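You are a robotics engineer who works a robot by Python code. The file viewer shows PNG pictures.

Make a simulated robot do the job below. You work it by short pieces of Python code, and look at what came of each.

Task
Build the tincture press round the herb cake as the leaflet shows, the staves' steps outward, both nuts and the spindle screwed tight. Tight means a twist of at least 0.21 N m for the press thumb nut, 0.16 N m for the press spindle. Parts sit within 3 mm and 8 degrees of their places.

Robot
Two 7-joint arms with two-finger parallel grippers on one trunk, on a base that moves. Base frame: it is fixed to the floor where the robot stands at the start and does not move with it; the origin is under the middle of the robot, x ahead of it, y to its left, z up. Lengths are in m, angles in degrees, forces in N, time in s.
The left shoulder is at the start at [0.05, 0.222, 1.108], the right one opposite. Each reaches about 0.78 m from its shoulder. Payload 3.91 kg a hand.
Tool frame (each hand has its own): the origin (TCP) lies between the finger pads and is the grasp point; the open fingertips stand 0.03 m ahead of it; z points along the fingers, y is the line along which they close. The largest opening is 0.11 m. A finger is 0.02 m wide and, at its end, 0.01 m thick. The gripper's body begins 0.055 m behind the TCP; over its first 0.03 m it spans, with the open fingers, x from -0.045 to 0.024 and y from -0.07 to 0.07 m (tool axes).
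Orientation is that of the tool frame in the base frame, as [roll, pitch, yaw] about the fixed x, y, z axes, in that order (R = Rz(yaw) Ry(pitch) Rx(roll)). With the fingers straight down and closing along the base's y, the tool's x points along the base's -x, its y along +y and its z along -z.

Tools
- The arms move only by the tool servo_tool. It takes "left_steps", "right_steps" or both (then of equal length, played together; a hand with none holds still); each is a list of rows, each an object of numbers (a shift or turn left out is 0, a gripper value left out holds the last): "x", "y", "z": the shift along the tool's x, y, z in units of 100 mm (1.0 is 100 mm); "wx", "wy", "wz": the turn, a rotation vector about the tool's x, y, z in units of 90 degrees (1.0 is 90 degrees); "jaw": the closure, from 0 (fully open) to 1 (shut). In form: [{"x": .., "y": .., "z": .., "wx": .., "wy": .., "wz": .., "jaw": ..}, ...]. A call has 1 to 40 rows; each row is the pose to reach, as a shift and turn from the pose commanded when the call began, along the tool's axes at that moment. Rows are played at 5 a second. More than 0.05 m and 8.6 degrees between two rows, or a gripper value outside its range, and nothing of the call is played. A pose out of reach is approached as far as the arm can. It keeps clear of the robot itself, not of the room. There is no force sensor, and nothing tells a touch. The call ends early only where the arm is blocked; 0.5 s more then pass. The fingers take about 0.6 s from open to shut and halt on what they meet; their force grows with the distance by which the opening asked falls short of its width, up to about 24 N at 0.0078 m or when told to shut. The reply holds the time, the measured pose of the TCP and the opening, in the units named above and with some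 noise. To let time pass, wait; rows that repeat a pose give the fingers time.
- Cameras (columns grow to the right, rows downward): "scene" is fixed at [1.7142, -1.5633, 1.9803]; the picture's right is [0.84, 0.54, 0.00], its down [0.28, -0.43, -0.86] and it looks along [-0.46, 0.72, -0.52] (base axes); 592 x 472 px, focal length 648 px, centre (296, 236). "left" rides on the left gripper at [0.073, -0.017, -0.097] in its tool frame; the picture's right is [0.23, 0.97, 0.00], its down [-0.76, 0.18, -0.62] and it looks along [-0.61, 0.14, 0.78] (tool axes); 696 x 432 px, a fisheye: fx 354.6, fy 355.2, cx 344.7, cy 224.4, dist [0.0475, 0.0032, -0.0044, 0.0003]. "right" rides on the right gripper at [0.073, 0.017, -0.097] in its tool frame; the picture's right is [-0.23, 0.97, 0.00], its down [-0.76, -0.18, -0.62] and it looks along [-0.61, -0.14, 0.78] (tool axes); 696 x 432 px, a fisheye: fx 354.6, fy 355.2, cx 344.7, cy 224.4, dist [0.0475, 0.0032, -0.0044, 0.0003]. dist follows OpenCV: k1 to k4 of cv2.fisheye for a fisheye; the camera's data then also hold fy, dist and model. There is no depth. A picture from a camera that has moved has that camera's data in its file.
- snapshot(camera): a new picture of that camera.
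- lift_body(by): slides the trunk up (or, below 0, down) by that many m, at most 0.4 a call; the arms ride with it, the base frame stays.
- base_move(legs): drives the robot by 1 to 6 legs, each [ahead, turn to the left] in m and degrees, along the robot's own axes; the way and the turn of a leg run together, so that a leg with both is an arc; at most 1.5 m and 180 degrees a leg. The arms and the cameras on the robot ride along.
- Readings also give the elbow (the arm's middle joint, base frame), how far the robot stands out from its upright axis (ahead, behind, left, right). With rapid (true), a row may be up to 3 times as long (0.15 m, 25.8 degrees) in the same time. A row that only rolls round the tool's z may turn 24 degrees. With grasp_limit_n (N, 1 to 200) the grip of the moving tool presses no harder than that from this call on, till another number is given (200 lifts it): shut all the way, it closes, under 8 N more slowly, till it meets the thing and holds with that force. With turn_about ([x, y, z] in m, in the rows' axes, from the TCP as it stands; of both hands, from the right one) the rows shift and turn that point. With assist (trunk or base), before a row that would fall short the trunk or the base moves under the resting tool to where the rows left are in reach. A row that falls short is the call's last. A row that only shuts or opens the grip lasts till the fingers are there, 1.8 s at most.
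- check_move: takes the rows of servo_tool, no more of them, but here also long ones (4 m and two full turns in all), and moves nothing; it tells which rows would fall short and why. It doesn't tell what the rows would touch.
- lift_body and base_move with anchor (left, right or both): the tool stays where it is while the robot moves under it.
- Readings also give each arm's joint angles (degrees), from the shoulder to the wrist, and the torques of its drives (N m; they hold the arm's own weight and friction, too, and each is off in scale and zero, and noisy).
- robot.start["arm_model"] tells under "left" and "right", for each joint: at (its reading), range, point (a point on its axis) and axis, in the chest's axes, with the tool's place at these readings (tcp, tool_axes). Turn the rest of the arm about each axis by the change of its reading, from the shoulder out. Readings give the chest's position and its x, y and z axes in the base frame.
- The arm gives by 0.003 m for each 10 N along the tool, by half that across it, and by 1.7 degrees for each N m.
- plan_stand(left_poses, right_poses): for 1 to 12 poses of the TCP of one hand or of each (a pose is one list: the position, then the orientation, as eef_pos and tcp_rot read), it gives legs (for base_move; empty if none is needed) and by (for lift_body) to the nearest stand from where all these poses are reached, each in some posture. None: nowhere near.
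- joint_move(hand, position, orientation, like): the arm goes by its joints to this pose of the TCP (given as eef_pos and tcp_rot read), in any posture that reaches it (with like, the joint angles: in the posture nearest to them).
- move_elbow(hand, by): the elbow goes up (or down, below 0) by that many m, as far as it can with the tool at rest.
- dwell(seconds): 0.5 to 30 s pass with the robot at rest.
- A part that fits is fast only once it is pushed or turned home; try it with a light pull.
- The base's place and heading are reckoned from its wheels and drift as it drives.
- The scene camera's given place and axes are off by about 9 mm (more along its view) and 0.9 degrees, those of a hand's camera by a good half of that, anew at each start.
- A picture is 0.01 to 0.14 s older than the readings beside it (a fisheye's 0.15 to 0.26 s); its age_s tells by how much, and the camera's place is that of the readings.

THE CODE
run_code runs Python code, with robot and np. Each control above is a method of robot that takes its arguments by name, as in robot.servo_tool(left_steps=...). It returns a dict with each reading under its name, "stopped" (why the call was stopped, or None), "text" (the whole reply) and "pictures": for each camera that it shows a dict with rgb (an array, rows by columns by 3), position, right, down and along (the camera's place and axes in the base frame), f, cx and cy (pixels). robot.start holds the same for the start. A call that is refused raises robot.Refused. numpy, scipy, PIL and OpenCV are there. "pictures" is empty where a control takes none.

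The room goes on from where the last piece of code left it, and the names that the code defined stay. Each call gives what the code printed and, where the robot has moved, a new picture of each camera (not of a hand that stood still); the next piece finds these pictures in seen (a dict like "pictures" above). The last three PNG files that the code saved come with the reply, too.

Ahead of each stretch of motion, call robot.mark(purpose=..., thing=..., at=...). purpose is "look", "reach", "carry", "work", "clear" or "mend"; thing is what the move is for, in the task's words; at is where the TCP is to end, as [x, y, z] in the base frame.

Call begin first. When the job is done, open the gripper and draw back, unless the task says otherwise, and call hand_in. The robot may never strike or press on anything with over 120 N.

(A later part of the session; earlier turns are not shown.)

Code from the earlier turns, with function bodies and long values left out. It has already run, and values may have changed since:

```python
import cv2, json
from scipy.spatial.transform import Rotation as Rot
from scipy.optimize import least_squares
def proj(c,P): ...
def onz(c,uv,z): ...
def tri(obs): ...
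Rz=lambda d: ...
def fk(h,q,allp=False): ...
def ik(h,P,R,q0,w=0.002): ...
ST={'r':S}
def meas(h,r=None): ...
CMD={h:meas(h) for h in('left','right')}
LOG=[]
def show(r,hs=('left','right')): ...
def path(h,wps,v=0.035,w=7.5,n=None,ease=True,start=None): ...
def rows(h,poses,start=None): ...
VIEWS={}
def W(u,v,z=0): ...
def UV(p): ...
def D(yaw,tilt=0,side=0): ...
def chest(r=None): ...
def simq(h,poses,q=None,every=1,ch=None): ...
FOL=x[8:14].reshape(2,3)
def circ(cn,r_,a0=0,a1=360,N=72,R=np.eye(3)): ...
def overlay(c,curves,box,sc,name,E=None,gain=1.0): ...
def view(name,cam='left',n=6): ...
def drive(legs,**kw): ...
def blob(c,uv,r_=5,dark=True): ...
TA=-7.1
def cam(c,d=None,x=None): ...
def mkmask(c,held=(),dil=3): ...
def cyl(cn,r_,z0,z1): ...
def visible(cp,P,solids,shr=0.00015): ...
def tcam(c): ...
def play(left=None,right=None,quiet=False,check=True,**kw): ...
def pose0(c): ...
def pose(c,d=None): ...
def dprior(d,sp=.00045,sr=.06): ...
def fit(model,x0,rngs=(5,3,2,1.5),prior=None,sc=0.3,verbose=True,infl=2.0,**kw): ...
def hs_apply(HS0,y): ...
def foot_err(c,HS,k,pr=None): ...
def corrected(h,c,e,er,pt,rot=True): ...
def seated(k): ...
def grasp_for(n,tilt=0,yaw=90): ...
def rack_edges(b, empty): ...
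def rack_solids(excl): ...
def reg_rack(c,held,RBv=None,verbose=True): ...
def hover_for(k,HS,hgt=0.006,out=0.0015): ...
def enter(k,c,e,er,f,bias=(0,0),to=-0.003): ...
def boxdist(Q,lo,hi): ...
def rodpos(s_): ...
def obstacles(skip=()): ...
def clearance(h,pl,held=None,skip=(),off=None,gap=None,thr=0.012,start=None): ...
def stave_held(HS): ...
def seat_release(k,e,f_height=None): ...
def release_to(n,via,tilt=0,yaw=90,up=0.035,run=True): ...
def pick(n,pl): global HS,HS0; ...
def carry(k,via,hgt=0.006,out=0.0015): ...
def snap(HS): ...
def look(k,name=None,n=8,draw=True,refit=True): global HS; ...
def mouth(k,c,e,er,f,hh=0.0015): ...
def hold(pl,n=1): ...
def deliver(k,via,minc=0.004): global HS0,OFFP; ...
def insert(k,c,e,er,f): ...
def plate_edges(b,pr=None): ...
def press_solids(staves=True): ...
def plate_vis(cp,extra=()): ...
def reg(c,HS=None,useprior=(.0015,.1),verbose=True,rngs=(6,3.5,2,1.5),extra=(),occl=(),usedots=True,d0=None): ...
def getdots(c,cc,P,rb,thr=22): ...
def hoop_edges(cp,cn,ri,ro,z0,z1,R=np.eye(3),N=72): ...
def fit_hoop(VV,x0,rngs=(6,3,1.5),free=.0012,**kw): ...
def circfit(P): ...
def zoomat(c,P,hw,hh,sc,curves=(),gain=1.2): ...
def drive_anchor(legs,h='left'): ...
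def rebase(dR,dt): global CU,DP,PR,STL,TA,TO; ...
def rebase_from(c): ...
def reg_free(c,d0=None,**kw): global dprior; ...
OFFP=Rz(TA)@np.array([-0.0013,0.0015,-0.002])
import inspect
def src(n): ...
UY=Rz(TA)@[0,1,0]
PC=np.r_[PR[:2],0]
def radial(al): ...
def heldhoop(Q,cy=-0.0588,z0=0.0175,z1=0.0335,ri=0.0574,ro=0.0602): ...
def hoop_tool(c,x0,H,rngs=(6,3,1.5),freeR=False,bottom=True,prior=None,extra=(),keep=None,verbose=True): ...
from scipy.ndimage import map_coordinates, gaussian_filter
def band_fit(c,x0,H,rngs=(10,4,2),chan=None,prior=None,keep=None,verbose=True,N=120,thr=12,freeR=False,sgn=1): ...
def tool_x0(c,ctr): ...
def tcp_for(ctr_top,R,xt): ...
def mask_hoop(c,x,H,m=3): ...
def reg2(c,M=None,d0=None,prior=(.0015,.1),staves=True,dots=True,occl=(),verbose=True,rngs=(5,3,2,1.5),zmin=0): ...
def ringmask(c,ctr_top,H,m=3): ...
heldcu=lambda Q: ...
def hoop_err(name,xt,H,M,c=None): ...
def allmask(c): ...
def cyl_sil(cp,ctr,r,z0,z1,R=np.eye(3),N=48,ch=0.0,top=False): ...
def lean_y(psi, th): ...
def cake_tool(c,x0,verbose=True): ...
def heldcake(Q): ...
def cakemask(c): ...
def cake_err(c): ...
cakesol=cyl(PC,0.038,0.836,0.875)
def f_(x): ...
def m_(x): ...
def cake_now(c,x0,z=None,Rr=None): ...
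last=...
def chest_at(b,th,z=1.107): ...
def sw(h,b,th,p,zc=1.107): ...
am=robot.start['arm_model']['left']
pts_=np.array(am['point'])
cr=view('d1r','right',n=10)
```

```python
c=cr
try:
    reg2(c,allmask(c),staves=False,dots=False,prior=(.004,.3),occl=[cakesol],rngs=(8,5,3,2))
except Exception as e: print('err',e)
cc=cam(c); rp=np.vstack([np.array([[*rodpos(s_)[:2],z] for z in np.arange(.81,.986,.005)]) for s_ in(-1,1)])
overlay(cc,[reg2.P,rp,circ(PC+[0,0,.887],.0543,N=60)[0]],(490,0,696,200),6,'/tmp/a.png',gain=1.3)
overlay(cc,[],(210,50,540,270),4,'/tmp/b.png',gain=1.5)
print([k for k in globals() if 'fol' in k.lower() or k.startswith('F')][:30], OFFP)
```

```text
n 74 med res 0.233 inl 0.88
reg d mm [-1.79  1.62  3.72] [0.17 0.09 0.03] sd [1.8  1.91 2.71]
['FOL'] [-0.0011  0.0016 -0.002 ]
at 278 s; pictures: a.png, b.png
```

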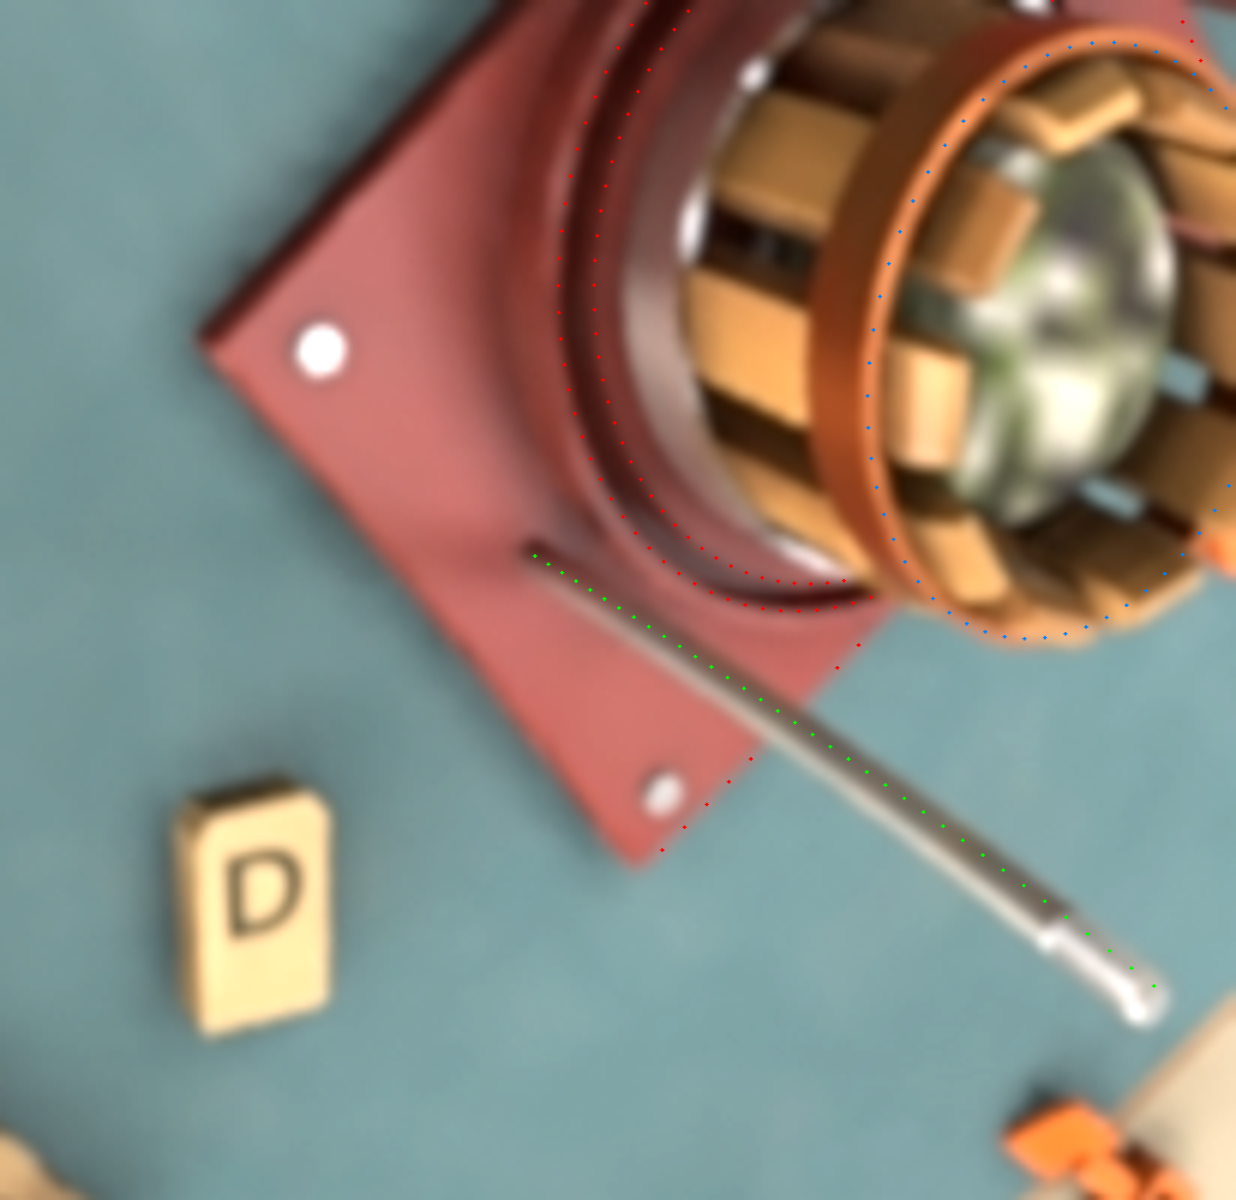

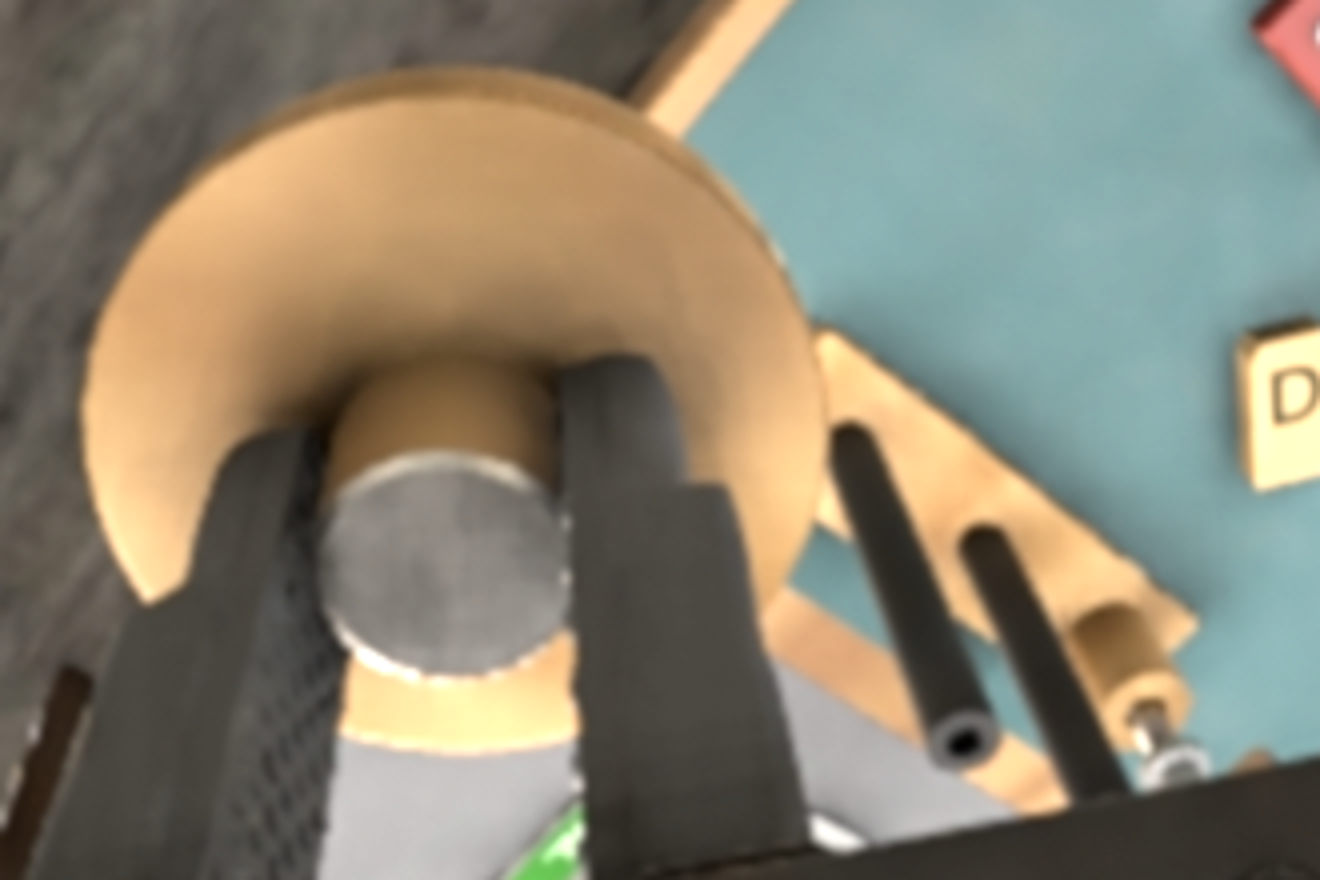

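```python
print(FOL)
mkmask(c); ct=tcam(c); ct['mask']=c['mask']
def folpts(x):
    Rr=Rot.from_rotvec(np.radians([x[3],x[4],0])).as_matrix(); P,T=circ([0,0,0],0.040,N=90); P2,T2=circ([0,0,x[5]],0.040,N=90); P3,T3=circ([0,0,-x[6]],x[7],N=40)
    return np.vstack([P,P2,P3])@Rr.T+x[:3],np.vstack([T,T2,T3])@Rr.T
x0=np.r_[0,0,0.0345,0,0,0.009,0.021,0.0128]; P,T=folpts(x0); cl=ct['position']-x0[:3]; cs=((P-x0[:3])[:,:2]/0.04@cl[:2]-0.04)/np.linalg.norm(cl[:2])
K=np.r_[np.ones(90,bool),cs[90:180]>0.2,np.ones(40,bool)]
xf=fit(lambda x:[(ct,folpts(x)[0][K],folpts(x)[1][K])],x0,rngs=(5,3,2),prior=lambda x:[x[3]/1,x[4]/1,(x[7]-.0128)/.0005,(x[5]-.009)/.003]); print(np.round(xf*[1e3,1e3,1e3,1,1,1e3,1e3,1e3],2),np.round(fit.sd*[1e3,1e3,1e3,1,1,1e3,1e3,1e3],2))
overlay(ct,[folpts(xf)[0][K]],(210,50,440,260),5,'/tmp/a.png',gain=1.4)
def heldfol(Q): return np.hypot(np.maximum(np.hypot(Q[:,0]-xf[0],Q[:,1]-xf[1])-.040,0),np.maximum(np.maximum(xf[2]-Q[:,2],Q[:,2]-xf[2]-xf[5]),0)).min()
OFFR=np.array([0.,0,0])
p,R=CMD['right']; print(UV(p),UV(pose0(c)[0]))
pre=PC+[0,0,0.912+xf[2]+xf[5]]-D(90)@np.r_[xf[:2],0]+Rz(TA)@np.array([0.001,-0.001,0])
pl=path('right',[(W(0.70,0.01,1.06),D(62),1),(W(0.585,0.11,1.0),D(82),1),(pre+[0,0,0.012]-UY*0.012,D(89),1,0.8),(pre,D(90),1,0.4)])
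simq('right',pl,every=3); clearance('right',pl,held=heldfol,thr=0.04,gap=0.025,off=OFFR); print(robot.check_move(right_steps=rows('right',pl))['text'])
```

```text
[[1.3368 0.2466 0.8305]
 [1.3373 0.2494 0.8119]]
n 95 med res 0.187 inl 0.8
[-0.8  -1.   33.17 -0.45  1.33 11.77 19.16 12.88] [0.09 0.08 0.27 0.35 0.29 0.46 0.33 0.1 ]
[[ 0.7995 -0.0543  1.08  ]] [[ 0.7995 -0.0565  1.0781]]
0 [  12.  123.   10.  128.  -51.   86. -116.] err 0.0 0.0 elbow uv [ 0.89 -0.31  1.27]
3 [ -12.  139.   29.  126.  -44.   71. -117.] err 0.0 0.0 elbow uv [ 0.85 -0.22  1.33]
6 [ -45.  145.   60.  117.  -58.   74. -109.] err 0.0 0.0 elbow uv [ 0.84 -0.1   1.28]
9 [ -64.  145.   73.  110.  -71.   74. -116.] err 30.2 7.9 elbow uv [ 0.85 -0.05  1.21]
12 [ -64.  145.   67.  107.  -73.   63. -126.] err 56.8 14.0 elbow uv [ 0.85 -0.05  1.21]
13 [ -64.  145.   66.  107.  -73.   63. -126.] err 58.0 14.2 elbow uv [ 0.85 -0.05  1.21]
rows 14 clearance: {'rod-1': (29.5, 'body', 13), 'rod1': (29.5, 'body', 13), 'st5': (13.1, 'held', 13), 'st0': (12.4, 'held', 13), 'st4': (13.2, 'held', 13), 'st3': (13.2, 'held', 13), 'st2': (12.9, 'held', 13), 'st1': (12.7, 'held', 13), 'st9': (12.3, 'held', 13), 'st8': (12.4, 'held', 13), 'st6': (12.8, 'held', 13), 'st7': (12.5, 'held', 13), 'copper': (27.0, 'held', 13)}
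right hand would fall short: row 9, 10, 11, 12, 13, 14 (row 9: joint 1, 2 at its end (1 is at the shoulder); short by 0.02 m and 2.0 degrees; another posture of the arm reaches the last pose; with assist the robot looks for a place from which the rows are in reach)
at 278 s; pictures: scene, a.png
```

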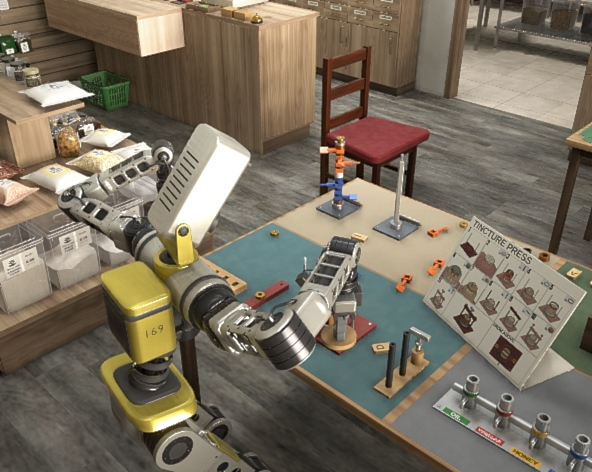

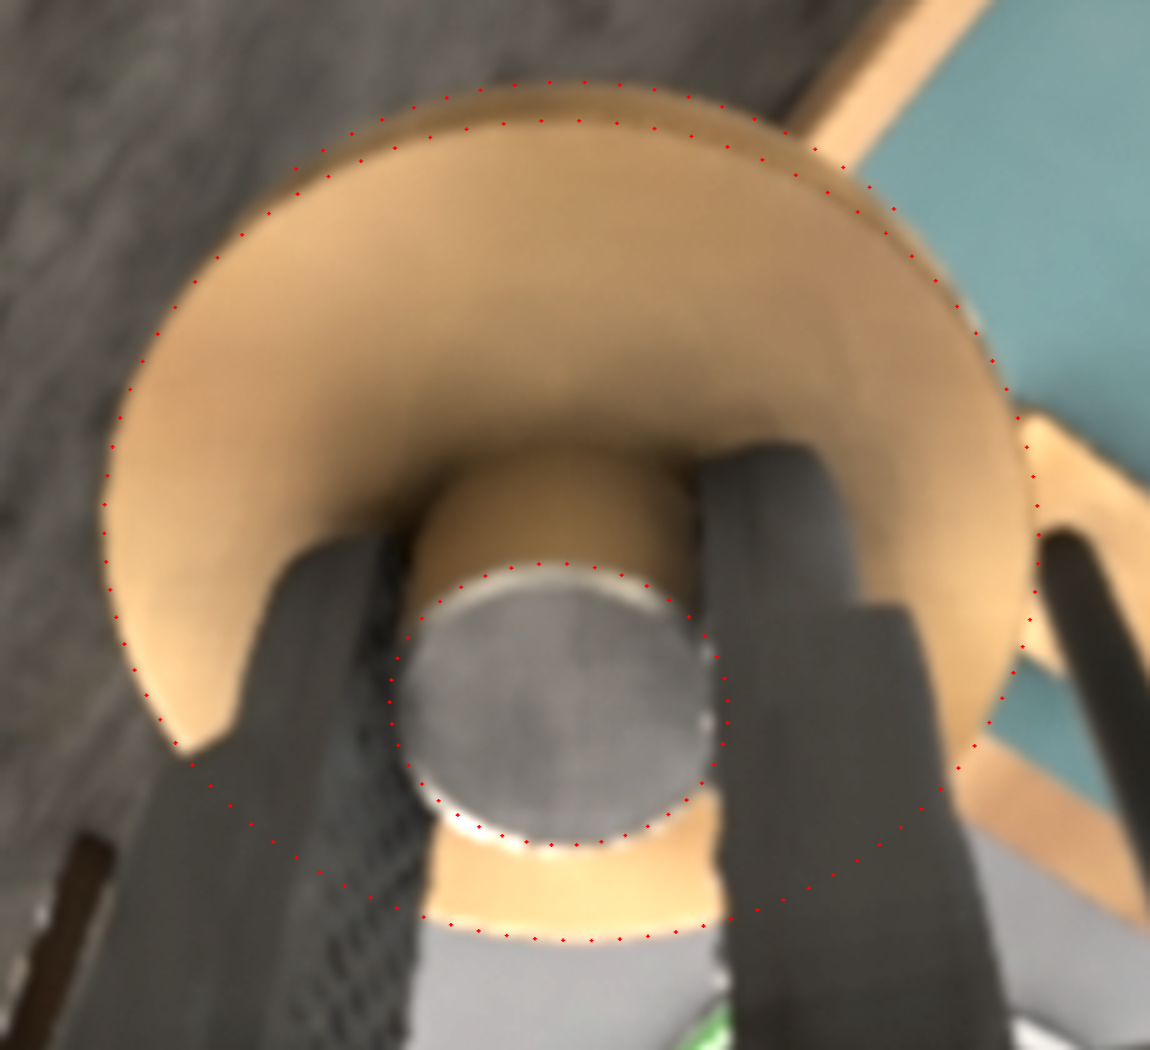

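```python
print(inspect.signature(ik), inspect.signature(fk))
cp,cR=chest(ST['r']); q0=np.array(ST['r']['right_joint angles'])
def ikw(h,p,R,q,ch=None):
    cp,cR=ch or chest(ST['r']); return ik(h,cR.T@(p-cp),cR.T@R,np.array(q,float))
def fkw(h,q,ch=None):
    cp,cR=ch or chest(ST['r']); o=fk(h,q); return cp+cR@o[0],cR@o[1]
for tgt,psi in ((W(0.60,0.06,1.07),82),(W(0.64,0.03,1.07),75)):
  for seed in ([75,60,-70,90,-80,95,-110],[55,60,-45,95,-60,90,-110]):
    o=ikw('right',tgt,D(psi),seed); q1=o[0] if isinstance(o,tuple) else o; print(np.round(q1),o[1:] if isinstance(o,tuple) else '')
    for t in np.linspace(0,1,6):
        p,R=fkw('right',q0+(q1-q0)*t); print('   ',UV(p)[0].round(3),'tilt',round(np.degrees(np.arccos(-R[2,2])),1))
```

```text
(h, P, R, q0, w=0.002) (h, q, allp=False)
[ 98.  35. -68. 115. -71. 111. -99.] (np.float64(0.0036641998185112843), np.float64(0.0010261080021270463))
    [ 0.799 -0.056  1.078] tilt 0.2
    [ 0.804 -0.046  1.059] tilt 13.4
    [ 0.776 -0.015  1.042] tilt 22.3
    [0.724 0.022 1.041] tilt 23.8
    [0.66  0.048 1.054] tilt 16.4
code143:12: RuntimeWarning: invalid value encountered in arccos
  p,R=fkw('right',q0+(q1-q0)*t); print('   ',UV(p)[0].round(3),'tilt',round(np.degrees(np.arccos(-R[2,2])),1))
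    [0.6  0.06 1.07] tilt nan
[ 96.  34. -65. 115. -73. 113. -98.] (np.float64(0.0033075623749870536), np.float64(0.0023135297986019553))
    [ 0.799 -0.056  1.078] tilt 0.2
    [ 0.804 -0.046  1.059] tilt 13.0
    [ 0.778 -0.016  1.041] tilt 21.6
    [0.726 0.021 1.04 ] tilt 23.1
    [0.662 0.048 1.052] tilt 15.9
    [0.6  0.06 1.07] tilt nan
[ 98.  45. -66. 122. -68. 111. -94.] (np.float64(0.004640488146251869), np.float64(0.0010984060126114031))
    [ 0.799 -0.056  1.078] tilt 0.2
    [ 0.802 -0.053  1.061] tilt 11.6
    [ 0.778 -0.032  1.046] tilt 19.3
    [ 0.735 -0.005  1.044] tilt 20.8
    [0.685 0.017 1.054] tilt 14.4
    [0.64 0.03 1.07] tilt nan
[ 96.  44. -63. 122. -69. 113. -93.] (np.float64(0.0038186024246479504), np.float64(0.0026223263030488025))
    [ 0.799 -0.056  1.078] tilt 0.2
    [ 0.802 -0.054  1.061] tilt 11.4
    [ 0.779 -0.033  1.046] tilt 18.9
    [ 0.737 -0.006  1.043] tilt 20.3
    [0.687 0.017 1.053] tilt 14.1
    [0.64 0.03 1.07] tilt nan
at 278 s; pictures: none, as the robot has not moved
```

```python
def lift(by,anchor=None):
    r=robot.lift_body(by=float(by),**({'anchor':anchor} if anchor else {})); ST['r']=r; LOG.append(r)
    for h in CMD:
        if anchor not in(h,'both'): CMD[h]=(CMD[h][0]+[0,0,by],CMD[h][1])
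        print(h,'meas-cmd',np.round((meas(h)[0]-CMD[h][0])*1000,1))
    show(r,('left','right')); return r
def jmove(h,p,R,like):
    r=robot.joint_move(hand=h,position=[float(v) for v in p],orientation=[float(v) for v in Rot.from_matrix(R).as_euler('xyz',degrees=True)],like=[float(v) for v in like]); ST['r']=r; LOG.append(r); CMD[h]=(p.copy(),R.copy())
    show(r,(h,)); print('err',np.round((meas(h)[0]-p)@Rz(TA)*1000,1),np.round(Rot.from_matrix(meas(h)[1]@R.T).as_rotvec(degrees=True),2)); return r
tgt=W(0.595,0.085,1.08); ch=(cp+[0,0,.1],cR)
q1=ikw('right',tgt,D(84),[72,42,-60,112,-66,90,-105],ch)[0]; print(np.round(q1))
for t in np.linspace(0,1,6):
    p,R=fkw('right',q0+(q1-q0)*t,ch); print('   ',UV(p)[0].round(3),'tilt',round(np.degrees(np.arccos(min(1,-R[2,2]))),1))
pl=path('right',[(W(0.572,0.14,1.01),D(87),1),(pre+[0,0,0.012]-UY*0.008,D(90),1,0.8),(pre,D(90),1,0.4)],start=(tgt,D(84)))
more=path('right',[(pre-[0,0,.035],D(90),1),(pre+[0,0,.03],D(90),1),(W(.62,.10,1.0),D(85),1),(W(.835,.10,1.0),D(70),1),(W(.835,.10,.93),D(70),1),(W(.835,.10,1.05),D(70),1),(W(.646,.1985,1.13),D(90),1),(W(.463,.1985,1.13),D(110),1),(W(.463,.1985,.97),D(110),1),(W(.835,.25,1.0),D(70),1),(W(.835,.25,.92),D(70),1)],start=(pre,D(90)),v=0.045)
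simq('right',pl+more,q=q1,every=4,ch=ch)
```

```text
[  85.   34.  -72.  116.  -87.  105. -104.]
    [ 0.799 -0.056  1.178] tilt 0.2
    [ 0.81  -0.042  1.143] tilt 11.5
    [ 0.785 -0.009  1.107] tilt 19.0
    [0.73  0.032 1.085] tilt 20.5
    [0.661 0.065 1.078] tilt 14.3
    [0.595 0.085 1.08 ] tilt 0.0
0 [  84.   33.  -74.  114.  -90.  104. -106.] err 0.0 0.0 elbow uv [ 0.84 -0.02  1.19]
4 [  78.   21.  -81.   92. -101.   95. -121.] err 0.0 0.0 elbow uv [0.79 0.01 1.15]
8 [  74.   18.  -84.   83. -105.   89. -126.] err 0.0 0.0 elbow uv [0.77 0.01 1.13]
12 [  79.   24.  -80.   97.  -99.   96. -119.] err 0.0 0.0 elbow uv [ 0.81 -0.    1.16]
16 [  77.   49.  -77.  116.  -97.   96. -118.] err 0.0 0.0 elbow uv [ 0.9  -0.09  1.16]
20 [  76.   66.  -76.  104.  -95.   93. -136.] err 0.0 0.0 elbow uv [ 0.93 -0.17  1.18]
24 [  71.   66.  -78.  102.  -99.   86. -136.] err 0.0 0.0 elbow uv [ 0.93 -0.17  1.17]
28 [  84.   62.  -72.  101.  -90.  103. -137.] err 0.0 0.0 elbow uv [ 0.93 -0.15  1.2 ]
32 [  92.   36.  -72.   88.  -89.  109. -135.] err 0.0 0.0 elbow uv [ 0.86 -0.04  1.22]
36 [  94.   14.  -74.   80.  -89.  107. -134.] err 0.0 0.0 elbow uv [0.76 0.03 1.23]
40 [  94.    1.  -76.   73.  -90.  105. -139.] err 0.0 0.0 elbow uv [0.7  0.04 1.23]
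44 [  80.    3.  -86.   76. -101.   91. -139.] err 0.0 0.0 elbow uv [0.7  0.04 1.16]
48 [  80.   18.  -84.   81. -100.   92. -135.] err 0.0 0.0 elbow uv [0.78 0.02 1.16]
52 [  82.   35.  -81.   72.  -98.   92. -148.] err 0.0 0.0 elbow uv [ 0.85 -0.03  1.18]
56 [  83.   37.  -80.   57.  -98.   92. -151.] err 0.0 0.0 elbow uv [ 0.86 -0.04  1.18]
59 [  76.   35.  -82.   53.  -99.   83. -153.] err 0.0 0.0 elbow uv [ 0.85 -0.04  1.15]
at 278 s; pictures: none, as the robot has not moved
```

```python
robot.mark(purpose='carry',thing='follower',at=[float(v) for v in pre])
lift(0.10)
jmove('right',tgt,D(84),q1)
pl=path('right',[(W(0.572,0.14,1.01),D(87),1),(pre+[0,0,0.012]-UY*0.008,D(90),1,0.8),(pre,D(90),1,0.4)])
assert clearance('right',pl,held=heldfol,thr=0.02,gap=0.025,off=OFFR)>0.008
play(right=hold(pl,2)); c=view('f0','right',n=10)
def folmask(c):
    M=np.zeros((432,696),np.uint8); P=folpts(xf)[0]
    cv2.fillConvexPoly(M,cv2.convexHull(np.round(proj(tcam(c),P)).astype(np.int32)),1); return cv2.dilate(M,np.ones((9,9),np.uint8))
def fol_err(c,d0=None):
    out=[]
    for st in (False,True):
        reg2(c,allmask(c)|folmask(c),staves=st,dots=False,prior=(.004,.3),occl=[cakesol],d0=d0,rngs=(7,4,2.5,2) if not st else (3,2)); d0=c['d']
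        p,R=pose(c); ax=-(R@Rot.from_rotvec(np.radians([xf[3],xf[4],0])).as_matrix())[:,2]; b=p+R@xf[:3]-ax*xf[5]
        print('follower bottom rel. press mm',np.round((b-PC)@Rz(TA)*1000,2),'axis tilt',np.round(np.degrees(ax@Rz(TA))[:2],2),'tcp z',round(p[2],4)); out.append(np.r_[b-PC,ax,p[2]])
    return np.mean(out,0)
o=fol_err(c); overlay(cam(c),[reg2.P,rp],(0,0,696,330),2,'/tmp/a.png',gain=1.3)
```

```text
left meas-cmd [-3.9 -1.  -1. ]
right meas-cmd [ 0.2 -2.8 -2. ]
t 279.9 stopped None base [0.8504, -0.7017, 71.8] chest [0.8491, -0.7012, 1.2059]
  left [0.5256, -0.3382, 1.144] [179.6, -8.2, 48.8] gap 0.0664 q [96.6, 108.6, -66.1, 126.9, -72.0, 106.8, -1.2] tau [2.53, -0.98, 4.61, -2.05, 0.02, -0.17, 0.07] elb [0.3557, -0.567, 1.206]
  right [1.248, -0.5506, 1.178] [179.8, 0.0, -138.3] gap 0.025 q [18.7, 120.1, 3.7, 127.9, -52.6, 90.0, -116.1] tau [3.46, 7.82, 4.52, -3.5, 0.12, 0.11, -0.04] elb [1.3109, -0.8346, 1.3527]
Traceback (most recent call last):
  File "code145", line 4, in <module>
    jmove('right',tgt,D(84),q1)
    ~~~~~^^^^^^^^^^^^^^^^^^^^^^
  File "code144", line 9, in jmove
    r=robot.joint_move(hand=h,position=[float(v) for v in p],orientation=[float(v) for v in Rot.from_matrix(R).as_euler('xyz',degrees=True)],like=[float(v) for v in like]); ST['r']=r; LOG.append(r); CMD[h]=(p.copy(),R.copy())
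Refused: it found no way there; nothing moved
at 280 s; pictures: scene, right, left
```

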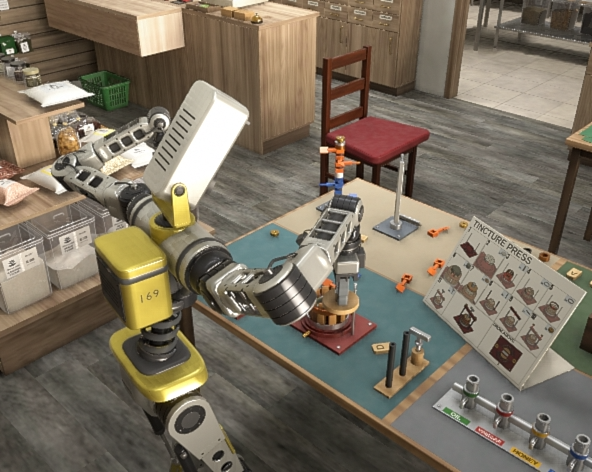

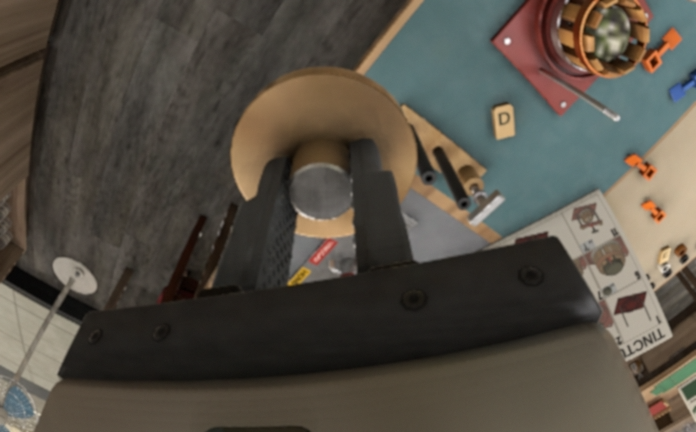

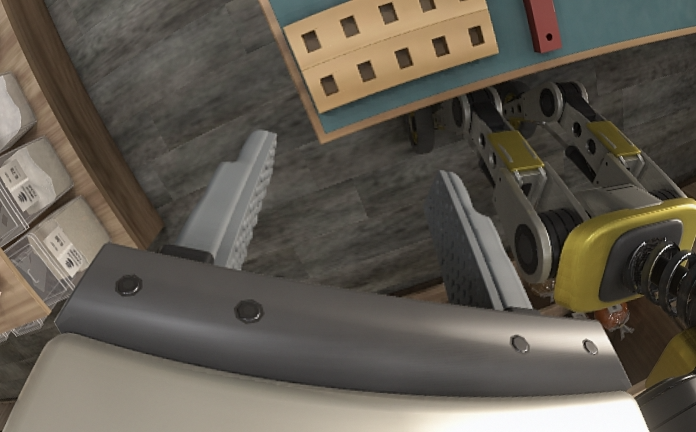

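```python
cr2=view('d2r','right',n=10); cl2=view('d2l','left')
print(ST['r']['text'])
for name,wps in dict(
 direct=[(W(0.70,0.02,1.09),D(65),1),(W(0.585,0.11,1.01),D(82),1),(pre,D(90),1)],
 downfirst=[(W(0.78,-0.03,1.03),D(55),1),(W(0.66,0.06,1.0),D(72),1),(W(0.575,0.13,0.99),D(85),1),(pre,D(90),1)],
 ).items():
    pl=path('right',wps); print(name,len(pl),robot.check_move(right_steps=rows('right',pl))['text']); simq('right',pl,every=2)
```

```text
time: 279.9
left_eef_pos: [0.5256, -0.3382, 1.144]
left_tcp_rot: [179.6, -8.2, 48.8]
left_finger_gap: 0.0664
left_joint angles: [96.6, 108.6, -66.1, 126.9, -72.0, 106.8, -1.2]
left_joint torques: [2.53, -0.98, 4.61, -2.05, 0.02, -0.17, 0.07]
left_elbow: [0.3557, -0.567, 1.206]
right_eef_pos: [1.248, -0.5506, 1.178]
right_tcp_rot: [179.8, 0.0, -138.3]
right_finger_gap: 0.025
right_joint angles: [18.7, 120.1, 3.7, 127.9, -52.6, 90.0, -116.1]
right_joint torques: [3.46, 7.82, 4.52, -3.5, 0.12, 0.11, -0.04]
right_elbow: [1.3109, -0.8346, 1.3527]
trunk travel left (down, up): [-0.45, 0.033]
robot x, y, heading: [0.8504, -0.7017, 71.8]
stands out: [0.326, 0.293, 0.571, 0.554]
chest position: [0.8491, -0.7012, 1.2059]
chest axes: [[0.3129, 0.9498, -0.0001], [-0.9498, 0.3129, 0.0], [0.0, 0.0001, 1.0]]
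direct 14 right hand would fall short: row 10, 11, 12, 13, 14 (row 10: joint 1, 2 at its end (1 is at the shoulder); short by 0.032 m and 3.0 degrees; another posture of the arm reaches the last pose; with assist the robot looks for a place from which the rows are in reach)
0 [  13.  122.    8.  129.  -53.   86. -116.] err 0.0 0.0 elbow uv [ 0.89 -0.31  1.36]
2 [  -6.  129.   18.  132.  -54.   72. -115.] err 0.0 0.0 elbow uv [ 0.88 -0.26  1.39]
4 [ -22.  139.   27.  130.  -55.   60. -114.] err 0.0 0.0 elbow uv [ 0.85 -0.18  1.41]
6 [ -41.  145.   42.  125.  -62.   59. -108.] err 0.0 0.0 elbow uv [ 0.84 -0.11  1.39]
8 [ -64.  145.   63.  118.  -76.   69. -105.] err 7.3 1.9 elbow uv [ 0.85 -0.05  1.31]
10 [ -64.  145.   57.  115.  -78.   57. -114.] err 41.5 9.5 elbow uv [ 0.85 -0.05  1.31]
12 [ -64.  145.   53.  112.  -78.   48. -123.] err 75.8 15.5 elbow uv [ 0.85 -0.05  1.31]
13 [ -64.  145.   52.  111.  -78.   46. -125.] err 83.3 16.5 elbow uv [ 0.85 -0.05  1.31]
downfirst 16 right hand would fall short: row 12, 13, 14, 15, 16 (row 12: joint 1, 2 at its end (1 is at the shoulder); short by 0.033 m and 4.0 degrees; another posture of the arm reaches the last pose; with assist the robot looks for a place from which the rows are in reach)
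0 [  18.  119.    1.  130.  -56.   87. -116.] err 0.0 0.0 elbow uv [ 0.9  -0.32  1.35]
2 [   7.  113.   -3.  136.  -70.   77. -112.] err 0.0 0.0 elbow uv [ 0.92 -0.3   1.33]
4 [ -12.  115.    5.  136.  -78.   67. -109.] err 0.0 0.0 elbow uv [ 0.92 -0.26  1.33]
6 [ -32.  128.   20.  134.  -76.   57. -107.] err 0.0 0.0 elbow uv [ 0.9  -0.18  1.36]
8 [ -45.  144.   34.  127.  -72.   51. -105.] err 0.0 0.0 elbow uv [ 0.85 -0.1   1.37]
10 [ -64.  145.   56.  118.  -79.   63. -105.] err 6.2 1.5 elbow uv [ 0.85 -0.05  1.31]
12 [ -64.  145.   57.  116.  -78.   56. -115.] err 42.0 9.6 elbow uv [ 0.85 -0.05  1.31]
14 [ -64.  145.   53.  112.  -78.   48. -123.] err 75.5 15.4 elbow uv [ 0.85 -0.05  1.31]
15 [ -64.  145.   52.  111.  -78.   46. -125.] err 83.3 16.5 elbow uv [ 0.85 -0.05  1.31]
at 280 s; pictures: scene
```

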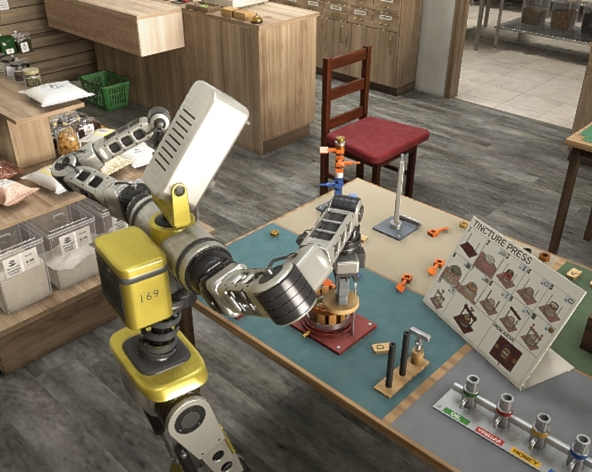

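```python
q0=np.array(ST['r']['right_joint angles'])
for tgt,psi in ((W(0.79,-0.05,1.08),52),(W(0.76,-0.01,1.08),58),(W(0.72,0.02,1.08),65),(W(0.68,0.06,1.08),72),(W(0.76,-0.01,1.12),58)):
  for q1s in (30,50,75):
    best=None
    for q2s in (60,75,88):
        o=ikw('right',tgt,D(psi),[q1s,q2s,-q1s+10,125,-75,90,-110])
        if o[1]<0.001 and (best is None or abs(o[0][0]-q1s)<abs(best[0]-q1s)): best=o[0]
    if best is None: continue
    tl=[];zz=[]
    for t in np.linspace(0,1,11):
        p,R=fkw('right',q0+(best-q0)*t); tl.append(np.degrees(np.arccos(min(1,-R[2,2])))); zz.append(p[2])
    print(UV(tgt)[0].round(2),np.round(best),'max tilt',round(max(tl),1),'min z',round(min(zz),3))
```

```text
at 280 s; pictures: none, as the robot has not moved
```

```python
def ik_q1(h,p,R,q1,seed,ch=None):
    def f(x):
        a,b=fkw(h,np.r_[q1,x],ch); return np.r_[(a-p)*100,Rot.from_matrix(b@R.T).as_rotvec()*20]
    so=least_squares(f,seed); return np.r_[q1,so.x],np.abs(so.fun).max()
for tgt,psi in ((W(0.79,-0.05,1.08),52),(W(0.76,-0.01,1.08),58),(W(0.72,0.02,1.08),65),(W(0.68,0.06,1.08),72),(W(0.76,-0.01,1.12),58),(W(0.62,0.08,1.08),80)):
  for q1s in (20,45,75):
    best,e=ik_q1('right',tgt,D(psi),q1s,[65,-q1s+10,125,-75,90,-110]); tl=[];zz=[]
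    for t in np.linspace(0,1,11):
        p,R=fkw('right',q0+(best-q0)*t); tl.append(np.degrees(np.arccos(min(1,-R[2,2])))); zz.append(p[2])
    print(UV(tgt)[0].round(2),np.round(best),round(e,3),'max tilt',round(max(tl),1),'min z',round(min(zz),3))
```

```text
[ 0.79 -0.05  1.08] [  20.   81.   -0.  137.  -81.  110. -103.] 0.036 max tilt 1.8 min z 1.08
[ 0.79 -0.05  1.08] [  45.   89.  -29.  137.  -78.  102. -105.] 0.0 max tilt 1.7 min z 1.08
[ 0.79 -0.05  1.08] [  75.   89.  -59.  137.  -78.  101. -105.] 0.0 max tilt 4.1 min z 1.08
[ 0.76 -0.01  1.08] [  20.   73.   -0.  138.  -86.  109. -108.] 2.045 max tilt 6.7 min z 1.069
[ 0.76 -0.01  1.08] [  45.   63.  -22.  133.  -87.  122. -100.] 0.0 max tilt 4.1 min z 1.08
[ 0.76 -0.01  1.08] [  75.   76.  -58.  133.  -81.  105. -102.] 0.0 max tilt 7.1 min z 1.08
[0.72 0.02 1.08] [  20.   57.   -0.  140.  -96.  115. -113.] 3.689 max tilt 12.3 min z 1.05
[0.72 0.02 1.08] [  45.   38.  -18.  130.  -98.  140. -101.] 0.0 max tilt 5.6 min z 1.077
[0.72 0.02 1.08] [  75.   63.  -58.  130.  -83.  108. -100.] 0.0 max tilt 10.0 min z 1.08
[0.68 0.06 1.08] [  20.  -58.    0.  135. -261.  113. -221.] 4.168 max tilt 49.0 min z 1.038
[0.68 0.06 1.08] [  45.   14.  -16.  123. -123.  154. -118.] 0.0 max tilt 2.7 min z 1.064
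[0.68 0.06 1.08] [  75.   49.  -59.  123.  -88.  112. -103.] 0.0 max tilt 13.0 min z 1.078
[ 0.76 -0.01  1.12] [  20.  101.   -0.  137.  -69.   88. -114.] 2.836 max tilt 8.5 min z 1.116
[ 0.76 -0.01  1.12] [ 45.  30.  -0. 131. -91. 159. -93.] 0.289 max tilt 4.6 min z 1.114
[ 0.76 -0.01  1.12] [  75.   72.  -49.  130.  -75.  113. -100.] 0.0 max tilt 7.9 min z 1.118
[0.62 0.08 1.08] [  20.  -70.    0.  127. -266.  108. -221.] 2.706 max tilt 46.4 min z 1.024
[0.62 0.08 1.08] [  45.   -1.  -19.  118. -145.  158. -135.] 0.0 max tilt 2.4 min z 1.045
[0.62 0.08 1.08] [  75.   36.  -60.  118.  -91.  115. -103.] 0.0 max tilt 16.3 min z 1.073
at 280 s; pictures: none, as the robot has not moved
```

```python
tgt=W(0.745,0.005,1.065); q1,e=ik_q1('right',tgt,D(61),78,[70,-62,130,-83,102,-102]); print(np.round(q1),e)
jmove('right',tgt,D(61),q1)
pl=path('right',[(W(0.66,0.055,1.03),D(73),1),(W(0.575,0.13,0.995),D(86),1),(pre+[0,0,0.012]-UY*0.008,D(90),1,0.8),(pre,D(90),1,0.4)])
simq('right',pl,every=3)
assert clearance('right',pl,held=heldfol,thr=0.03,gap=0.025,off=OFFR)>0.008
print(robot.check_move(right_steps=rows('right',pl))['text'])
```

```text
[  78.   72.  -65.  132.  -84.  102. -103.] 2.6379701372283523e-11
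t 282.9 stopped None base [0.8504, -0.7018, 71.8] chest [0.8494, -0.7021, 1.2084]
  right [1.2015, -0.4822, 1.0647] [-179.8, -0.1, -125.8] gap 0.025 q [74.0, 70.9, -61.5, 131.6, -84.9, 103.5, -102.3] tau [7.23, 2.26, 5.16, -0.4, 0.07, 0.06, 0.02] elb [1.3727, -0.7049, 1.1863]
err [ 0.9  0.5 -0.3] [-0.2  -0.1  -0.18]
0 [  74.   67.  -63.  132.  -86.  103. -101.] err 0.0 0.0 elbow uv [ 0.94 -0.18  1.18]
3 [  73.   47.  -69.  124.  -95.  103. -101.] err 0.0 0.0 elbow uv [ 0.89 -0.09  1.15]
6 [  74.   29.  -75.  107. -101.  101. -111.] err 0.0 0.0 elbow uv [ 0.83 -0.02  1.14]
9 [  74.   18.  -78.   87. -105.   96. -125.] err 0.0 0.0 elbow uv [0.78 0.01 1.13]
11 [  74.   17.  -79.   85. -106.   94. -126.] err 0.0 0.0 elbow uv [0.77 0.01 1.13]
rows 12 clearance: {'rod-1': (29.5, 'body', 11), 'rod1': (29.5, 'body', 11), 'st5': (13.1, 'held', 11), 'st0': (12.4, 'held', 11), 'st4': (13.2, 'held', 11), 'st3': (13.2, 'held', 11), 'st2': (12.9, 'held', 11), 'st1': (12.7, 'held', 11), 'st9': (12.3, 'held', 11), 'st8': (12.4, 'held', 11), 'st6': (12.8, 'held', 11), 'st7': (12.5, 'held', 11), 'copper': (27.0, 'held', 11)}
every row is in reach
at 283 s; pictures: scene, right
```

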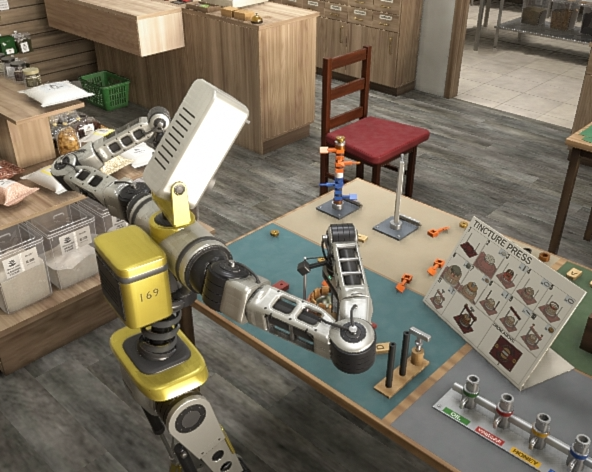

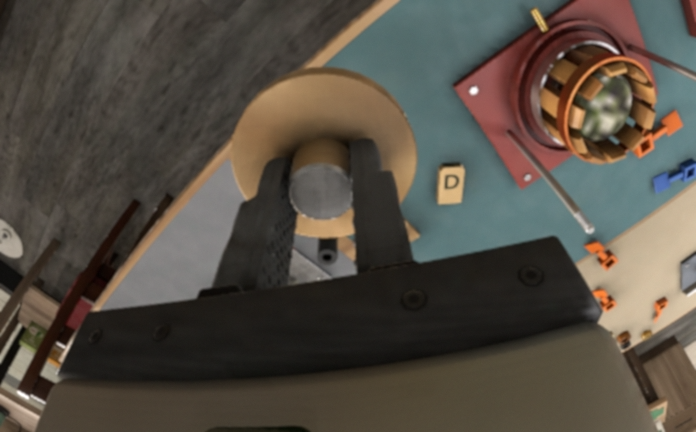

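```python
view('d3r','right',n=10)
play(right=hold(pl,2)); c=view('f0','right',n=10)
def folmask(c):
    M=np.zeros((432,696),np.uint8); P=folpts(xf)[0]
    cv2.fillConvexPoly(M,cv2.convexHull(np.round(proj(tcam(c),P)).astype(np.int32)),1); return cv2.dilate(M,np.ones((9,9),np.uint8))
def fol_err(c,d0=None):
    out=[]
    for st in (False,True):
        reg2(c,allmask(c)|folmask(c),staves=st,dots=False,prior=(.004,.3),occl=[cakesol],d0=d0,rngs=(7,4,2.5,2) if not st else (3,2)); d0=c['d']
        p,R=pose(c); ax=-(R@Rot.from_rotvec(np.radians([xf[3],xf[4],0])).as_matrix())[:,2]; b=p+R@xf[:3]-ax*xf[5]
        print('follower bottom rel. press mm',np.round((b-PC)@Rz(TA)*1000,2),'axis tilt',np.round(np.degrees(ax@Rz(TA))[:2],2),'tcp z',round(p[2],4)); out.append(np.r_[b-PC,ax,p[2]])
    return np.mean(out,0)
o=fol_err(c); overlay(cam(c),[reg2.P,rp],(0,0,696,330),2,'/tmp/a.png',gain=1.3)
```

```text
t 285.8 stopped None base [0.8504, -0.7018, 71.8] chest [0.8506, -0.7019, 1.2064]
  right [1.034, -0.2702, 0.9562] [179.7, 0.0, -96.8] gap 0.025 q [74.5, 17.8, -79.7, 84.9, -105.1, 93.6, -126.2] tau [13.18, 0.08, 5.98, 1.74, 0.01, 0.06, 0.05] elb [1.2332, -0.4825, 1.1305]
  err mm (table axes) right [ 0.6 -0.  -0.7] deg [ 0.    0.3  -0.18]
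n 63 med res 0.163 inl 0.62
reg d mm [-0.79 -3.66 -7.24] [-0.04  0.03 -0.05] sd [0.66 0.61 0.63]
follower bottom rel. press mm [  1.18  -4.54 904.04] axis tilt [0.79 1.3 ] tcp z 0.949
n 102 med res 0.282 inl 0.58
reg d mm [-0.83 -4.3  -7.37] [0.21 0.01 0.09] sd [0.2  0.32 0.45]
follower bottom rel. press mm [  1.16  -4.98 903.91] axis tilt [0.75 1.05] tcp z 0.9488
at 286 s; pictures: scene, right, a.png
```

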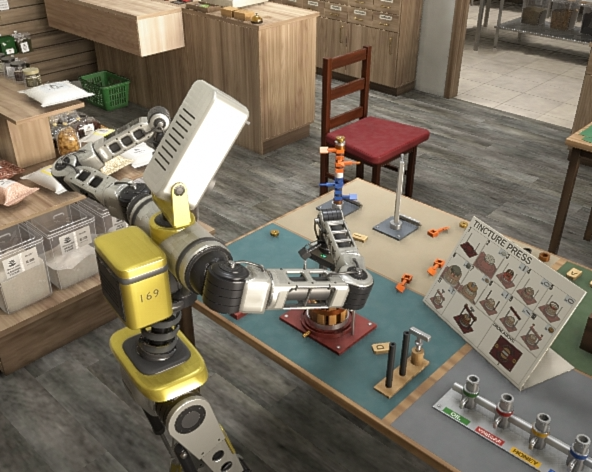

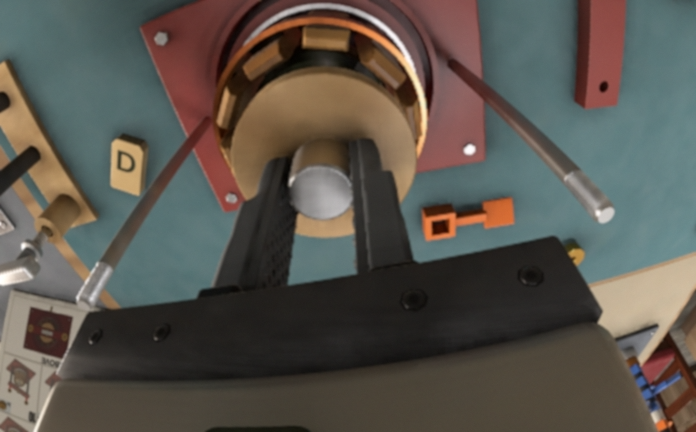

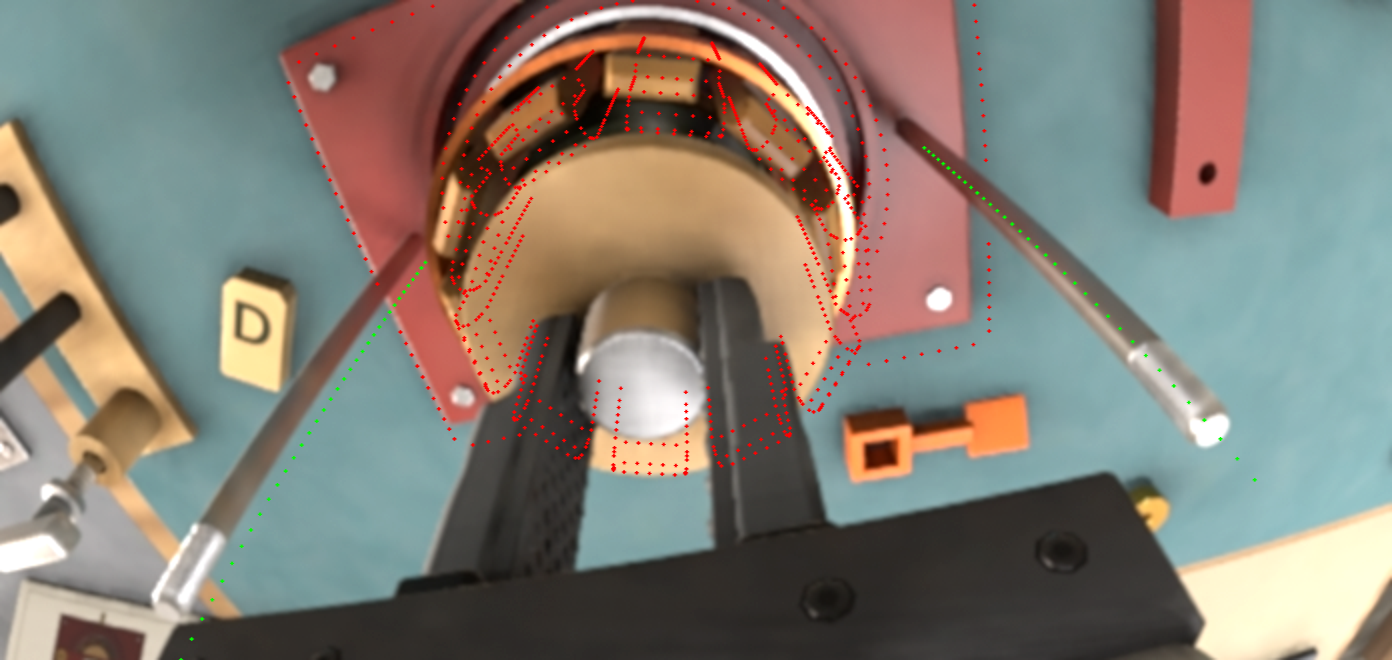

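```python
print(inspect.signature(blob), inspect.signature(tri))
def bright_c(c,uv,r=6):
    g=c['f32'][...,2]; u0,v0=int(round(uv[0])),int(round(uv[1]))
    for _ in range(2):
        if u0-r<0 or v0-r<0 or u0+r>695 or v0+r>431: return None
        w=g[v0-r:v0+r+1,u0-r:u0+r+1]; bg=np.median(np.r_[w[0],w[-1],w[:,0],w[:,-1]]); w=np.clip((w-bg)/(w.max()-bg)-0.3,0,0.3); Y,X=np.mgrid[-r:r+1,-r:r+1]
        q=np.array([u0+(w*X).sum()/w.sum(),v0+(w*Y).sum()/w.sum()]); u0,v0=int(round(q[0])),int(round(q[1]))
    return q
obs={'k7':[(287,175),(483,22),(415,205)],'c4':[(96,67),(450,129)],'h5':[(96,63),(448,127)],'k4':[(233,245),(409,268)],'h2':[(442,120)]}
BL=[]
for nm,L in obs.items():
    for uv in L:
        q=bright_c(VIEWS[nm],uv,8); P=onz(cam(VIEWS[nm]),q,0.8115); BL.append(np.ravel(P)); print(nm,np.round((np.ravel(P)-PC)@Rz(TA)*1000,1))
```

```text
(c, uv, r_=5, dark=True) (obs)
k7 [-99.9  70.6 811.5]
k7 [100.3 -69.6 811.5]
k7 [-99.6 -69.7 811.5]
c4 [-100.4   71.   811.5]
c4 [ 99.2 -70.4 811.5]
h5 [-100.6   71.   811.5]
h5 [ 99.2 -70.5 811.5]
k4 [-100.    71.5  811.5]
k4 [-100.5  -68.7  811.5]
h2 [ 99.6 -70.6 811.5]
at 286 s; pictures: none, as the robot has not moved
```

```python
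BOLT=np.array([PC+Rz(TA)@np.array([a*0.1,b*0.0703,0])+[0,0,0.8115] for a in(-1,1) for b in(-1,1)])
print([np.round((np.r_[rodpos(s_)[:2],0]-PC)@Rz(TA)*1000,2) for s_ in(-1,1)])
def bolt_init(c,win=22,prior=(.005,.3),d0=None,M=None):
    d0=np.zeros(6) if d0 is None else d0; mkmask(c); mk=c['mask'] if M is None else c['mask']|M; cc=cam(c,d0); g=c['f32'][...,1:].mean(2); g=gaussian_filter(g,1.5)-gaussian_filter(g,6); Ps=[];Os=[]
    sol=[cyl(PC,0.06,.824,.9)]
    for P,vis in zip(BOLT,visible(cc['position'],BOLT,sol,shr=-0.004)):
        uv=proj(cc,P[None])[0]; u0,v0=np.round(uv).astype(int)
        if not vis or not(5<u0<690 and 5<v0<426) or mk[v0,u0]: continue
        x0_,y0_=max(u0-win,0),max(v0-win,0); w=g[y0_:v0+win,x0_:u0+win]*(c['f32'][y0_:v0+win,x0_:u0+win].min(2)>90); j=np.unravel_index(w.argmax(),w.shape)
        q=bright_c(c,(x0_+j[1],y0_+j[0]),8)
        if q is not None and w.max()>12: Ps.append(P); Os.append(q)
    Ps,Os=np.array(Ps),np.array(Os)
    so=least_squares(lambda d:np.r_[((proj(cam(c,d),Ps)-Os)/0.7).ravel(),dprior(d,*prior)],d0,x_scale=1e-3,loss='soft_l1')
    print('bolts',np.round(Os).tolist(),'res',np.round(proj(cam(c,so.x),Ps)-Os,1).tolist(),'d',np.round(so.x[:3]@Rz(TA)*1000,1),np.round(np.degrees(so.x[3:]),2)); return so.x
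d0=bolt_init(c,M=folmask(c))
def fol_err(c,d0=None):
    out=[]
    for st in (False,True):
        reg2(c,allmask(c)|folmask(c),staves=st,dots=False,prior=(.006,.3),occl=[cakesol],d0=d0,rngs=(3,2)); d0=c['d']
        p,R=pose(c); ax=-(R@Rot.from_rotvec(np.radians([xf[3],xf[4],0])).as_matrix())[:,2]; b=p+R@xf[:3]-ax*xf[5]
        print('follower bottom rel. press mm',np.round((b-PC)@Rz(TA)*1000,2),'axis tilt',np.round(np.degrees(ax@Rz(TA))[:2],2),'tcp z',round(p[2],4)); out.append(np.r_[b-PC,ax,p[2]])
    return np.mean(out,0)
c['d']=d0; o=fol_err(c,d0); overlay(cam(c),[reg2.P,rp],(0,0,696,330),2,'/tmp/a.png',gain=1.3)
```

```text
[array([-91.5 ,   0.42,   0.  ]), array([91.5 , -0.42,  0.  ])]
bolts [[469.0, 149.0], [160.0, 38.0]] res [[0.1, -0.2], [-0.0, 0.2]] d [-5.8  2.6  1.1] [0.   0.01 0.24]
n 109 med res 0.256 inl 0.82
reg d mm [-3.86  1.99  1.43] [0.16 0.52 0.19] sd [0.44 0.51 0.24]
follower bottom rel. press mm [ -2.28   1.27 912.71] axis tilt [1.27 1.1 ] tcp z 0.9577
n 190 med res 0.452 inl 0.62
reg d mm [-4.37  1.9   1.35] [0.18 0.38 0.17] sd [0.14 0.16 0.19]
follower bottom rel. press mm [ -2.68   1.19 912.63] axis tilt [1.12 1.09] tcp z 0.9576
at 286 s; pictures: a.png
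```

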